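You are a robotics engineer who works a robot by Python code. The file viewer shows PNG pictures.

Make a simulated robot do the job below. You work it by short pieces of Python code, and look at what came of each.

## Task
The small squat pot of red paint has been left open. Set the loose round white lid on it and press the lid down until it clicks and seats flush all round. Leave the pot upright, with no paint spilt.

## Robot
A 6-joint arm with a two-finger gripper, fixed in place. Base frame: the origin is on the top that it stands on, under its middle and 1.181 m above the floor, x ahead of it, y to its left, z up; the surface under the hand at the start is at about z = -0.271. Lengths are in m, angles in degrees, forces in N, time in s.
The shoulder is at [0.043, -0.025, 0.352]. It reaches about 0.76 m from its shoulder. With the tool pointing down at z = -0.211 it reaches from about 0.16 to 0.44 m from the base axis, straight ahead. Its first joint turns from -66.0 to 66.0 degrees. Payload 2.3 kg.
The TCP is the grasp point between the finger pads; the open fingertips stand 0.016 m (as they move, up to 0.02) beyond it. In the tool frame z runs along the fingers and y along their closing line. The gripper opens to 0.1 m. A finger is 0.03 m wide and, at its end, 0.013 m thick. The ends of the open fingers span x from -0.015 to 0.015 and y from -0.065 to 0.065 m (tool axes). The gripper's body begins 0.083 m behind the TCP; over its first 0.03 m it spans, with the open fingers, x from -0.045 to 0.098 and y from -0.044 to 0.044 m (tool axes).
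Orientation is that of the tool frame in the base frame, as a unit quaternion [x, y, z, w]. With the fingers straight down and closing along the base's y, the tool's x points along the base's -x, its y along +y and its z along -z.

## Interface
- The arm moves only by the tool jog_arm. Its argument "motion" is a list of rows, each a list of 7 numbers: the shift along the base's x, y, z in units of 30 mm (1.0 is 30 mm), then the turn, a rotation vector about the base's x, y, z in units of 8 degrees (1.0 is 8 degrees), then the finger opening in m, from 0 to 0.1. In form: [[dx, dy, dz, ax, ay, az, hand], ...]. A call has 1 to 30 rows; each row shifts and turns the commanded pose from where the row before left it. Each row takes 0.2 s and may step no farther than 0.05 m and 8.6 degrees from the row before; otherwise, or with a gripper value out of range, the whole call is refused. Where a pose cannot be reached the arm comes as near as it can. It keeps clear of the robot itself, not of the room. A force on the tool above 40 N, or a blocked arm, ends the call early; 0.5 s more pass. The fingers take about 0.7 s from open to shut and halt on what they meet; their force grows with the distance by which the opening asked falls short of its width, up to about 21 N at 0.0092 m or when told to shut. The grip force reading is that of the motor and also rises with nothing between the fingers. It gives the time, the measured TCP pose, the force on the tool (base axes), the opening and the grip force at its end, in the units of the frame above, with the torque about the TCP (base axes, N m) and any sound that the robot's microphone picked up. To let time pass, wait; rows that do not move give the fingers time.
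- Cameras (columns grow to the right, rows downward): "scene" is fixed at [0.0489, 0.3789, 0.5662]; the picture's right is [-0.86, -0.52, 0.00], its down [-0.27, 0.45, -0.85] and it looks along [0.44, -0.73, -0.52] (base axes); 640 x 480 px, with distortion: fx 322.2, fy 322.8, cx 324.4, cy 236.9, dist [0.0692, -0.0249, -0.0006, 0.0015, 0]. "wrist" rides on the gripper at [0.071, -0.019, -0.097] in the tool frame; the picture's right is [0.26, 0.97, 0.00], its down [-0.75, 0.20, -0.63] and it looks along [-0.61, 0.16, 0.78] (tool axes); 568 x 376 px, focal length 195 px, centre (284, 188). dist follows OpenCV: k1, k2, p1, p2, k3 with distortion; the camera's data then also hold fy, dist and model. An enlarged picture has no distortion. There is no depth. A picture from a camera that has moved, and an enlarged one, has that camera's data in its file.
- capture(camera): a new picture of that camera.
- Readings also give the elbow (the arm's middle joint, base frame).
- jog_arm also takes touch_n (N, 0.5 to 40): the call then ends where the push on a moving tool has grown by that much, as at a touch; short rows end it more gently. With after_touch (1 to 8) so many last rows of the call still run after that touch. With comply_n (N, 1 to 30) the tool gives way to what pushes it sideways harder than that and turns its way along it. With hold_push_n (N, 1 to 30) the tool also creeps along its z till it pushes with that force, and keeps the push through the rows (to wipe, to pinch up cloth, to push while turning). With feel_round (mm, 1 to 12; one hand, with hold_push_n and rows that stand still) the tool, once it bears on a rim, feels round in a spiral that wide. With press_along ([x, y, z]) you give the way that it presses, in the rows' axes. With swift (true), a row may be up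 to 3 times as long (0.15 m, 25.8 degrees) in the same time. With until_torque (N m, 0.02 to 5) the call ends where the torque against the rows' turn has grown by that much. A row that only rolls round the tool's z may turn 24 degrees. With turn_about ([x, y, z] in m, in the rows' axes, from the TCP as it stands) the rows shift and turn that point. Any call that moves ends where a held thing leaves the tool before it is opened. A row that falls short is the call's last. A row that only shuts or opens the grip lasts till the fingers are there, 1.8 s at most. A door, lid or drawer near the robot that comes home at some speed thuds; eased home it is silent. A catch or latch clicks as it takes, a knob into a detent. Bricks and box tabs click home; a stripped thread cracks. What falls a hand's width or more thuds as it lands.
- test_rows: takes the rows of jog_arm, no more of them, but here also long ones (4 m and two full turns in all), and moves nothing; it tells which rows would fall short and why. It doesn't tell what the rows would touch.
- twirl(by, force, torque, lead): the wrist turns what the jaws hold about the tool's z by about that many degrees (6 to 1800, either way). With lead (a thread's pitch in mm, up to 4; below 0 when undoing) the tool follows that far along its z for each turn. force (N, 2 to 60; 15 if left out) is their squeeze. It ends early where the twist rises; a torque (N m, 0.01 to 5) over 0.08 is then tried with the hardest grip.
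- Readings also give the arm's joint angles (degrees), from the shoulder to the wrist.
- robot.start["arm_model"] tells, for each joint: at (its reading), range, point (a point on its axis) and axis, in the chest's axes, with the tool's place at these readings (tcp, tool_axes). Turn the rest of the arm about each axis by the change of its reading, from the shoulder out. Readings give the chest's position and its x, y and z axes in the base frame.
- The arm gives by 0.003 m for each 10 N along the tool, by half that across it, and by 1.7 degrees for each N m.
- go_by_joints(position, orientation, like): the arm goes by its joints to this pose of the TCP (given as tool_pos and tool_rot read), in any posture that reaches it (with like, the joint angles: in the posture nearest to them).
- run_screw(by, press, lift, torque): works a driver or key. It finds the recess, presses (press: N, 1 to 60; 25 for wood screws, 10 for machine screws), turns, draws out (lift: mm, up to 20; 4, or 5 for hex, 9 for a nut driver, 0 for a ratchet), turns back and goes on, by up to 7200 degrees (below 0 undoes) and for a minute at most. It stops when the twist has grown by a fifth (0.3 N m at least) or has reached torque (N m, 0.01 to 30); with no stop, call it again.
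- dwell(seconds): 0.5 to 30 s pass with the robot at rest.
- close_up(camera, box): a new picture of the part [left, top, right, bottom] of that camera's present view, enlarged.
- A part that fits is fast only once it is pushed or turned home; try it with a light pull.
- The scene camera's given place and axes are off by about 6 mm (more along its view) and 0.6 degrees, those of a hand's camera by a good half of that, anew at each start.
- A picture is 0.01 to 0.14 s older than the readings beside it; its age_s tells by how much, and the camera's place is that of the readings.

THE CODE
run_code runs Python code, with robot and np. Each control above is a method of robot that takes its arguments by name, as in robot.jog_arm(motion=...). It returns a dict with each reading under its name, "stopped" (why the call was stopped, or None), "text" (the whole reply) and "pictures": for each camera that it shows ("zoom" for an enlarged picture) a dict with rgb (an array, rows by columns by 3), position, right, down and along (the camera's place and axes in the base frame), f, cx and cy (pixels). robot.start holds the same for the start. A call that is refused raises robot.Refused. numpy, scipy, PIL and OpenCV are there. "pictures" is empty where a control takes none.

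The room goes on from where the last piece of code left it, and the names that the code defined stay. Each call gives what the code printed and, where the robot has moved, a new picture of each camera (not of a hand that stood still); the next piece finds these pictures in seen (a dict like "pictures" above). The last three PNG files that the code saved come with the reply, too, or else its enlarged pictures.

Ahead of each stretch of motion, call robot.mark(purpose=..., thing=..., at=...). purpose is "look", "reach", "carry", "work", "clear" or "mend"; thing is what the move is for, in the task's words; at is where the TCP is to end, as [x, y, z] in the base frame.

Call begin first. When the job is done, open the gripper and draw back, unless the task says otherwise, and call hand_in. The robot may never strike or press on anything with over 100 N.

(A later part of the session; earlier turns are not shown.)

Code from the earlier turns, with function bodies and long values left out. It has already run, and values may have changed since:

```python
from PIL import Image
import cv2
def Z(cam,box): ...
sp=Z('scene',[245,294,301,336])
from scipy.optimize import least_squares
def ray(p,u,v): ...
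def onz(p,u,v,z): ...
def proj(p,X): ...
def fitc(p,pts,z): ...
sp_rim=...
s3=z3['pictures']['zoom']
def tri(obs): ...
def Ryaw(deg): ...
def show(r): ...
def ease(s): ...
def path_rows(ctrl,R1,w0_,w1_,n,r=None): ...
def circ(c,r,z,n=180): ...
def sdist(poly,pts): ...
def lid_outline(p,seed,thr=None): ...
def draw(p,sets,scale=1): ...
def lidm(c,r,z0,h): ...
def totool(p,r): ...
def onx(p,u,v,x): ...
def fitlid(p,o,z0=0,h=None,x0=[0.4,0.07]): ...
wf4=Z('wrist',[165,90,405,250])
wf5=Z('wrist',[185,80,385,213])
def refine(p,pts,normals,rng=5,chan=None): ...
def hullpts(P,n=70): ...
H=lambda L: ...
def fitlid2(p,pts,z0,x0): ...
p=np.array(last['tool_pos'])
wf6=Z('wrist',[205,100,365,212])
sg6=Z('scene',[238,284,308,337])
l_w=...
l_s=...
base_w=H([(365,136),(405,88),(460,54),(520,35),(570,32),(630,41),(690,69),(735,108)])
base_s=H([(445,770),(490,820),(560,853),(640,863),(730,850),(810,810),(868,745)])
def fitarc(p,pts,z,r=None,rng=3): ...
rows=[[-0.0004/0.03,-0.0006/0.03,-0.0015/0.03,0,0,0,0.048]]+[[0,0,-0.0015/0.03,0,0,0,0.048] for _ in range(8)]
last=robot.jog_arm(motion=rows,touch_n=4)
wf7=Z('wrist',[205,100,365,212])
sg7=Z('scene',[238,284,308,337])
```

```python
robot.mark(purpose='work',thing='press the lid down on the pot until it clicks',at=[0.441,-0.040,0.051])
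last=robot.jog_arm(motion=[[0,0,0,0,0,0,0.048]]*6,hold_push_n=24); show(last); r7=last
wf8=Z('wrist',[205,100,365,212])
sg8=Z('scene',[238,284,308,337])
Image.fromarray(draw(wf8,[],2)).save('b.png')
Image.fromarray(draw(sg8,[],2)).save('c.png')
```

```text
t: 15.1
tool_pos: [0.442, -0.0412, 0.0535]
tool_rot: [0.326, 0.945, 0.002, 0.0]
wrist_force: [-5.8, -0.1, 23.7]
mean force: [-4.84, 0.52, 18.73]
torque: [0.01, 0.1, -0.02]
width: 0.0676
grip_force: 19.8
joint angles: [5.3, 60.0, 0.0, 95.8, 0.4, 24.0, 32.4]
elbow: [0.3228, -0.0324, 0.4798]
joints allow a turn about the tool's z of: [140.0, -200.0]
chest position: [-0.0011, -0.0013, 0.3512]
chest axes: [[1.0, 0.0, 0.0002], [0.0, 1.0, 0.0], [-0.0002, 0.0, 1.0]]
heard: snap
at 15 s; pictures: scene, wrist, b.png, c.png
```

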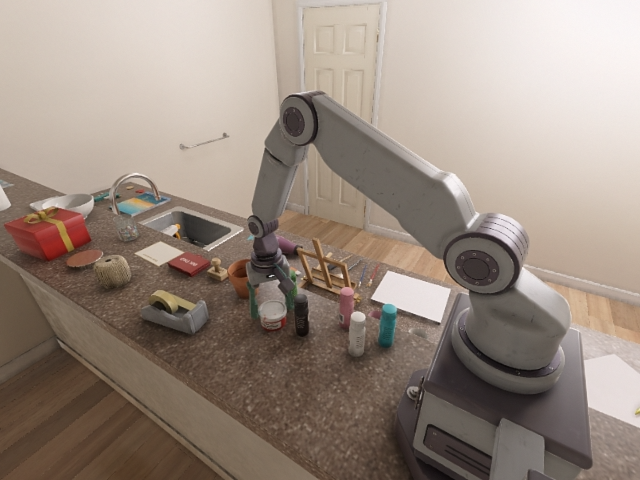

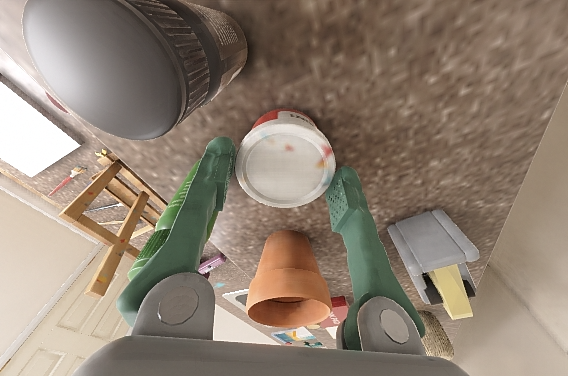

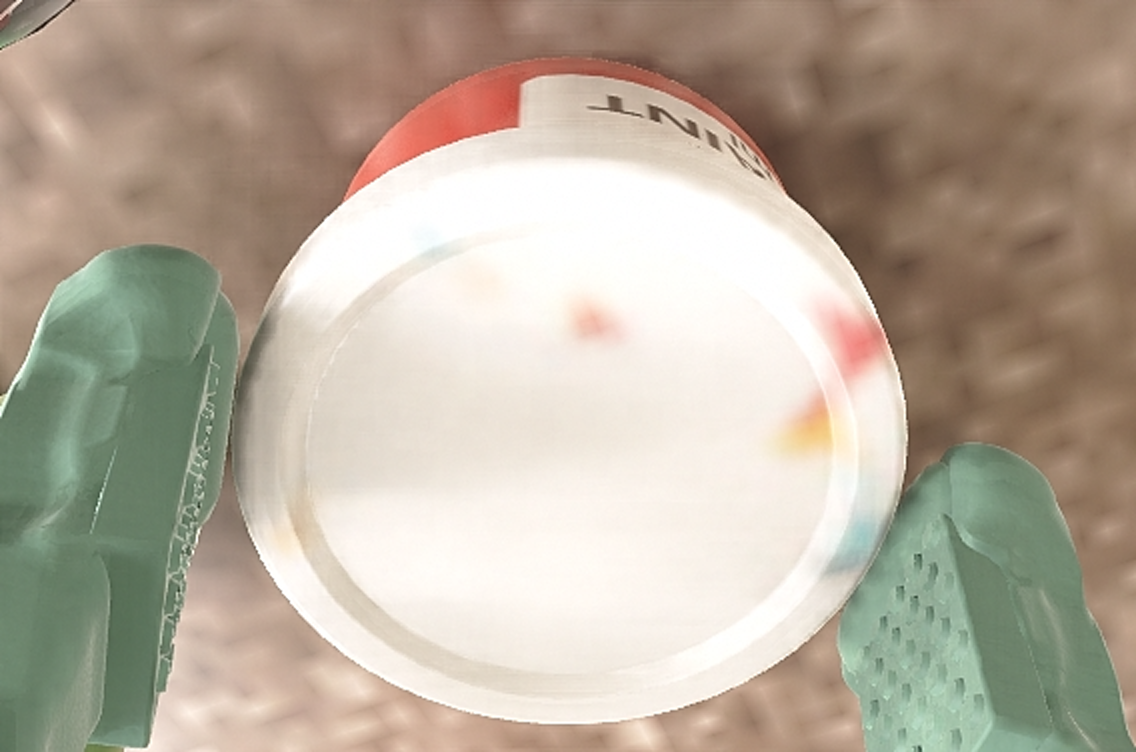

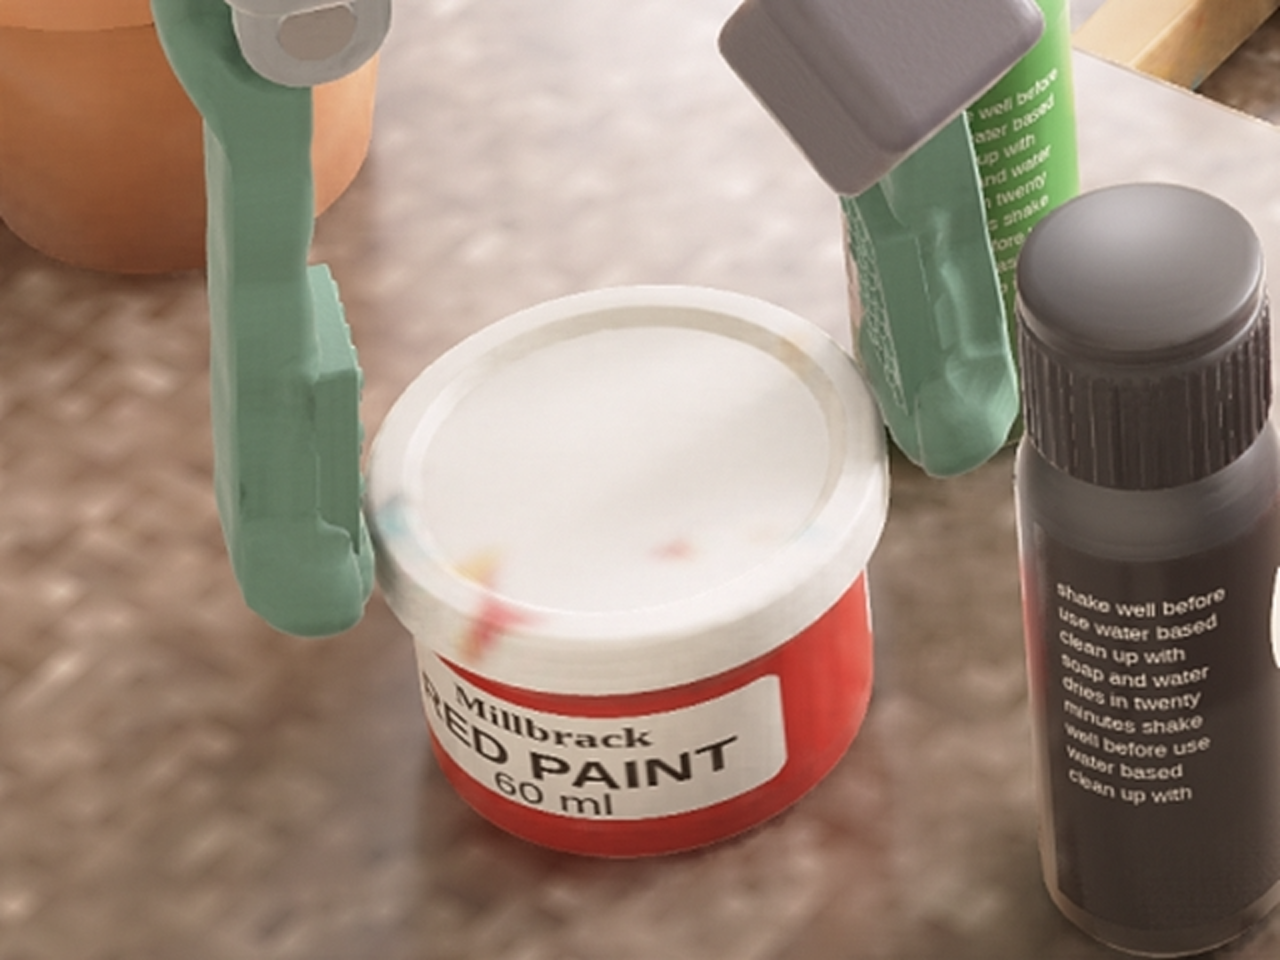

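```python
robot.mark(purpose='work',thing='light pull on the lid to check that it holds',at=[0.442,-0.041,0.057])
last=robot.jog_arm(motion=[[0,0,d/0.03,0,0,0,0.048] for d in (0.003,0.004,0.0025,0.0015,0,0,0)]); show(last); r8=last
wf9=Z('wrist',[205,100,365,212])
sg9=Z('scene',[238,284,308,337])
Image.fromarray(np.hstack([wf8['rgb'],wf9['rgb']])).save('b.png')
Image.fromarray(draw(sg9,[],2)).save('c.png')
def shift(a,b,box):
    l,t,r,bt=box
    m=cv2.matchTemplate(b['rgb'].astype(np.uint8),a['rgb'][t:bt,l:r].astype(np.uint8),cv2.TM_CCOEFF_NORMED)
    _,s,_,loc=cv2.minMaxLoc(m);return loc[0]-l,loc[1]-t,round(s,2)
print('label',shift(sg8,sg9,(240,368,380,410)),'lid',shift(sg8,sg9,(215,265,350,325)))
```

```text
t: 16.6
tool_pos: [0.4423, -0.0416, 0.0568]
tool_rot: [0.326, 0.945, 0.002, 0.001]
wrist_force: [0.0, 0.7, -0.4]
mean force: [-0.1, 0.17, -1.03]
torque: [0.03, -0.02, -0.01]
width: 0.0676
grip_force: 19.8
joint angles: [5.3, 59.7, 0.0, 96.0, 0.4, 24.1, 32.3]
elbow: [0.321, -0.03, 0.4811]
joints allow a turn about the tool's z of: [140.0, -200.0]
chest position: [-0.001, -0.0013, 0.3512]
chest axes: [[1.0, 0.0, 0.0], [0.0, 1.0, 0.0], [0.0, 0.0, 1.0]]
label (-2, -7, 0.98) lid (-2, -7, 1.0)
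at 17 s; pictures: scene, wrist, b.png, c.png
```

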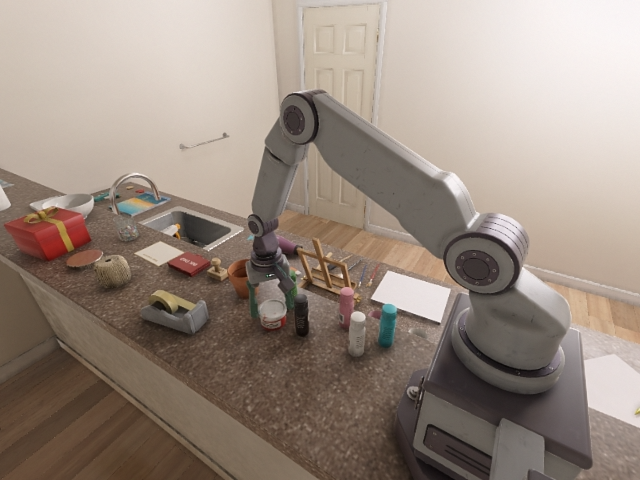

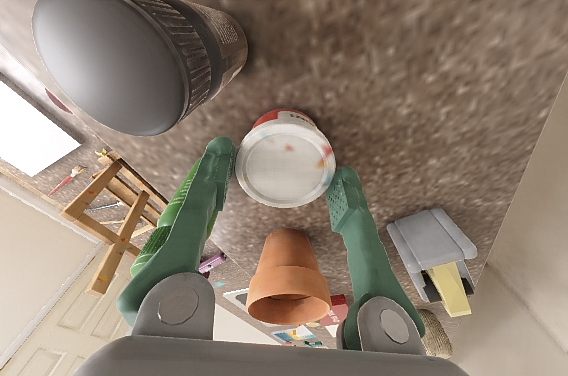

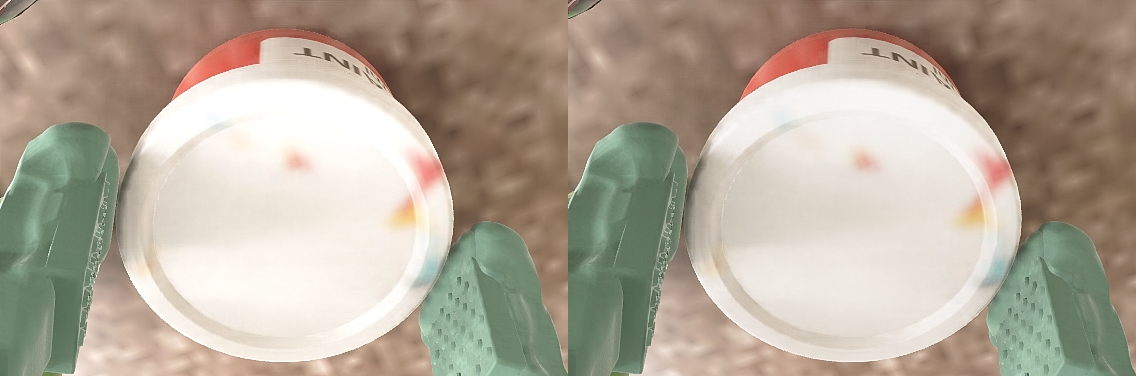

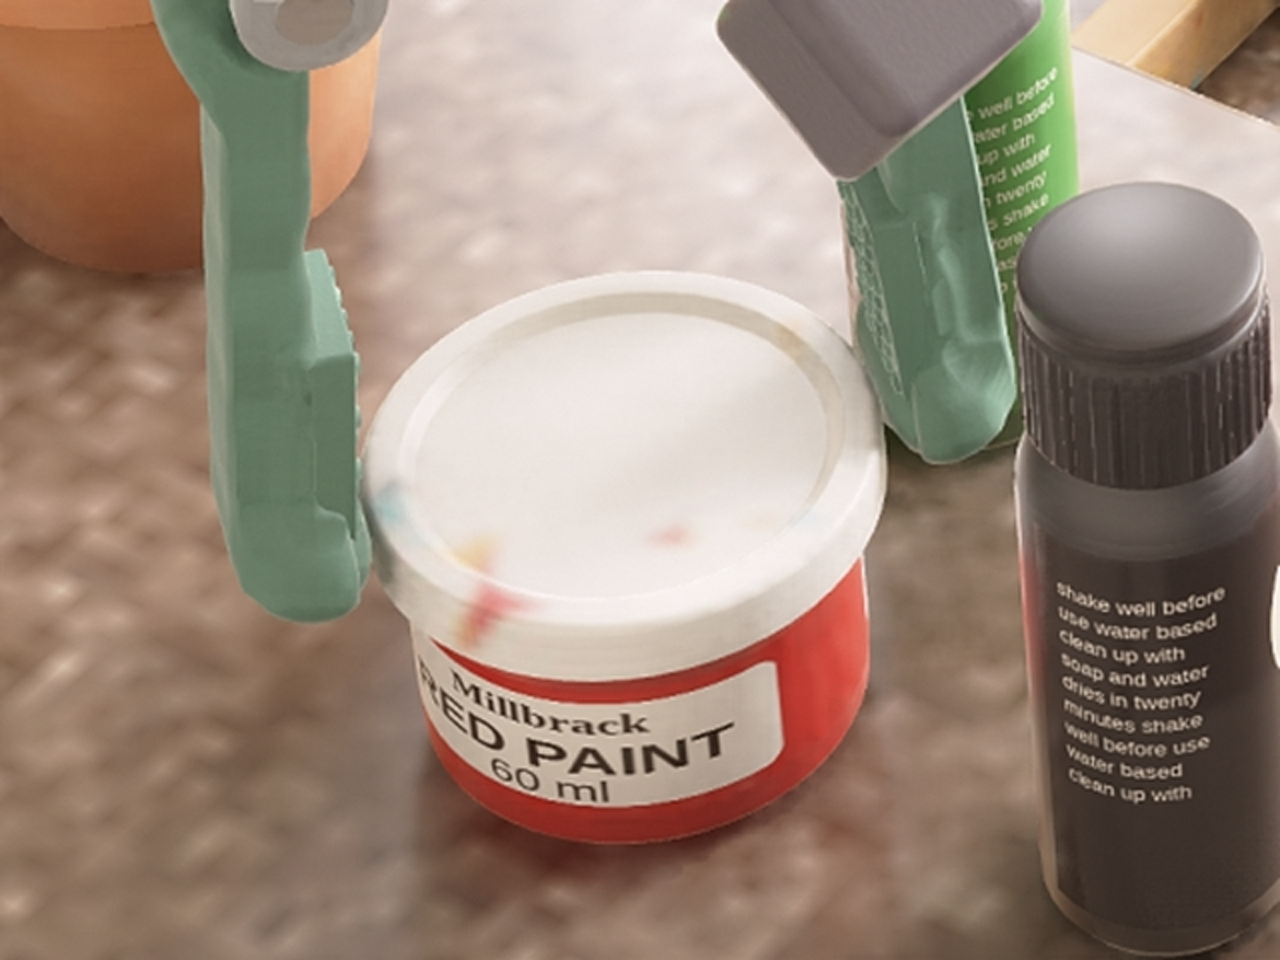

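```python
robot.mark(purpose='carry',thing='closed pot of red paint, back onto the counter',at=[0.442,-0.0415,0.0535])
last=robot.jog_arm(motion=[[0,0,d/0.03,0,0,0,0.048] for d in (-0.0014,-0.0012,-0.0008)]); show(last)
robot.mark(purpose='clear',thing='closed pot of red paint',at=[0.442,-0.0415,0.165])
rows=[[0,0,0,0,0,0,0.082]]+path_rows([np.array(last['tool_pos'])+[0,0,0.112]],None,0.082,0.082,9)
last=robot.jog_arm(motion=rows); show(last); r9=last
wfA=Z('wrist',[215,75,335,159])
sgA=Z('scene',[245,294,301,336])
sgB=Z('scene',[200,220,460,415])
Image.fromarray(draw(wfA,[],1)).save('a.png')
Image.fromarray(np.hstack([sp['rgb'],sgA['rgb']])).save('b.png')
Image.fromarray(np.hstack([s3['rgb'],sgB['rgb']])).save('c.png')
```

```text
t: 17.5
tool_pos: [0.4428, -0.041, 0.0533]
tool_rot: [0.326, 0.945, 0.002, 0.002]
wrist_force: [-0.3, 2.4, 4.7]
torque: [0.01, -0.01, -0.01]
width: 0.0676
grip_force: 20.0
joint angles: [5.3, 60.0, 0.0, 95.9, 0.4, 23.8, 32.3]
elbow: [0.3168, -0.0288, 0.4787]
joints allow a turn about the tool's z of: [140.0, -200.0]
chest position: [-0.001, -0.0013, 0.3512]
chest axes: [[1.0, 0.0, 0.0001], [0.0, 1.0, 0.0], [-0.0001, 0.0, 1.0]]
t: 20.5
tool_pos: [0.4402, -0.039, 0.1646]
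tool_rot: [0.326, 0.945, 0.002, 0.001]
wrist_force: [0.4, 0.1, -0.7]
torque: [0.0, 0.02, -0.01]
width: 0.0817
grip_force: 0.0
joint angles: [5.1, 42.7, 0.0, 99.0, 0.2, 38.0, 32.7]
elbow: [0.2708, -0.0261, 0.5558]
joints allow a turn about the tool's z of: [140.0, -200.0]
chest position: [-0.001, -0.0013, 0.3512]
chest axes: [[1.0, 0.0, 0.0], [0.0, 1.0, 0.0], [0.0, 0.0, 1.0]]
at 21 s; pictures: scene, wrist, a.png, b.png, c.png
```

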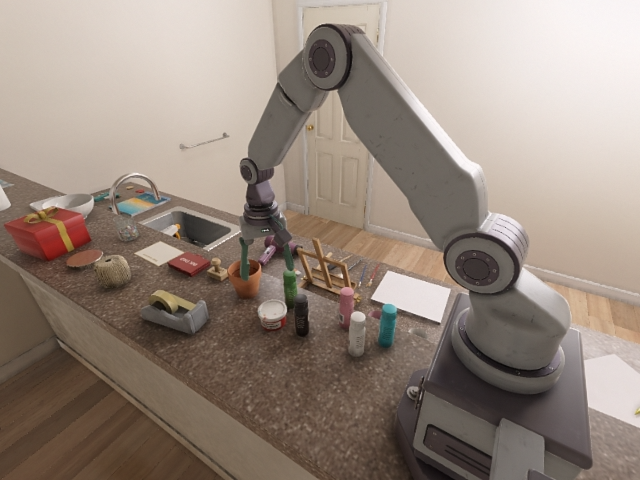

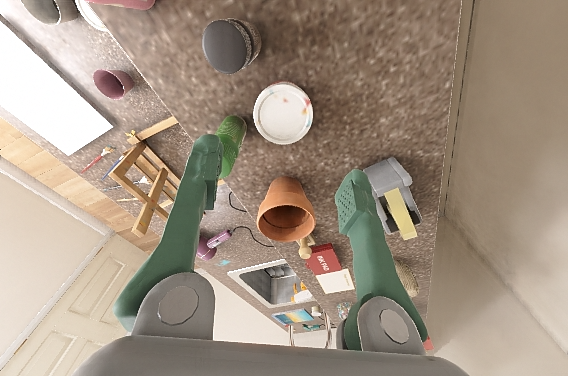

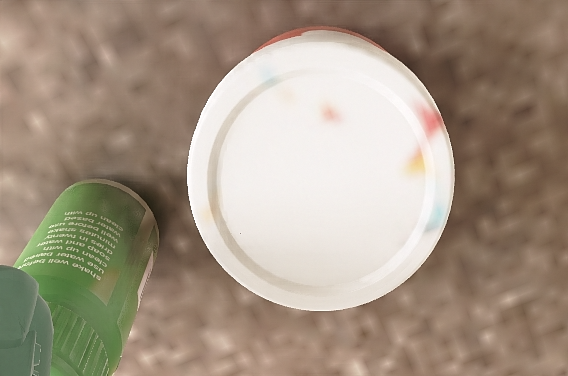

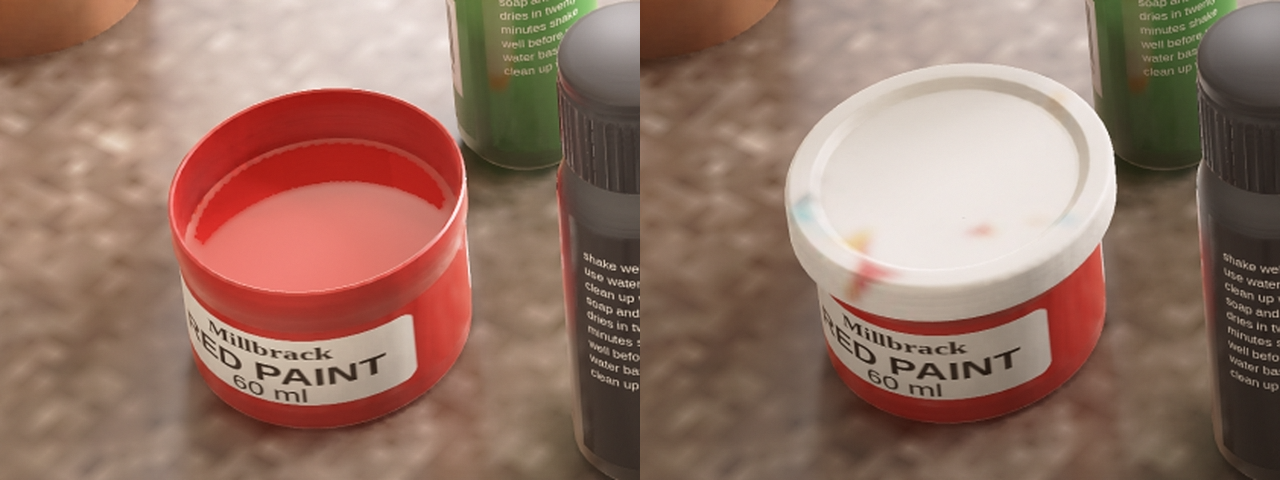

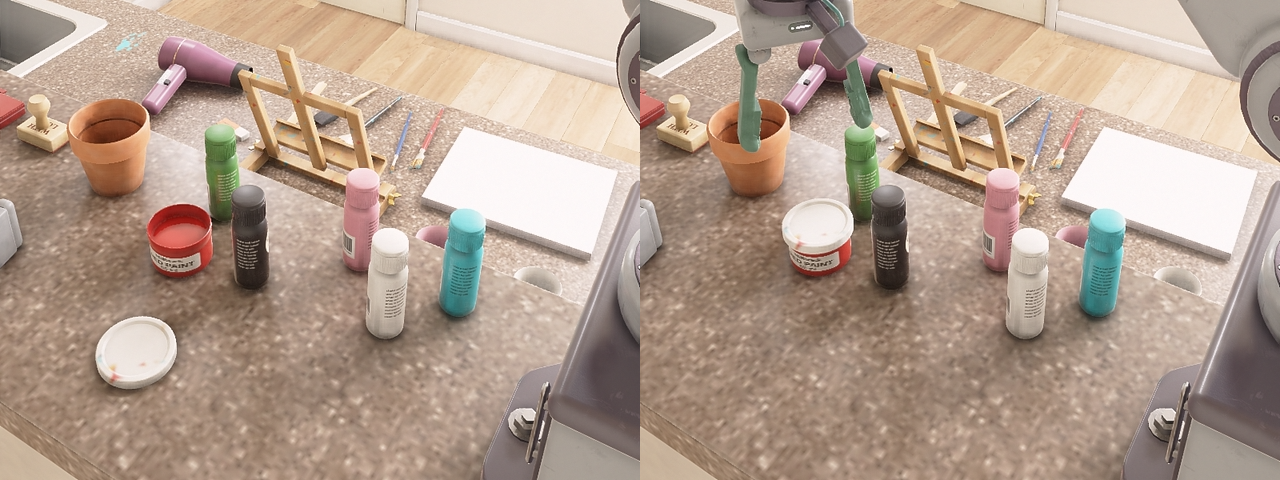

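Request:
hand_in()

```text
Handed in.
```

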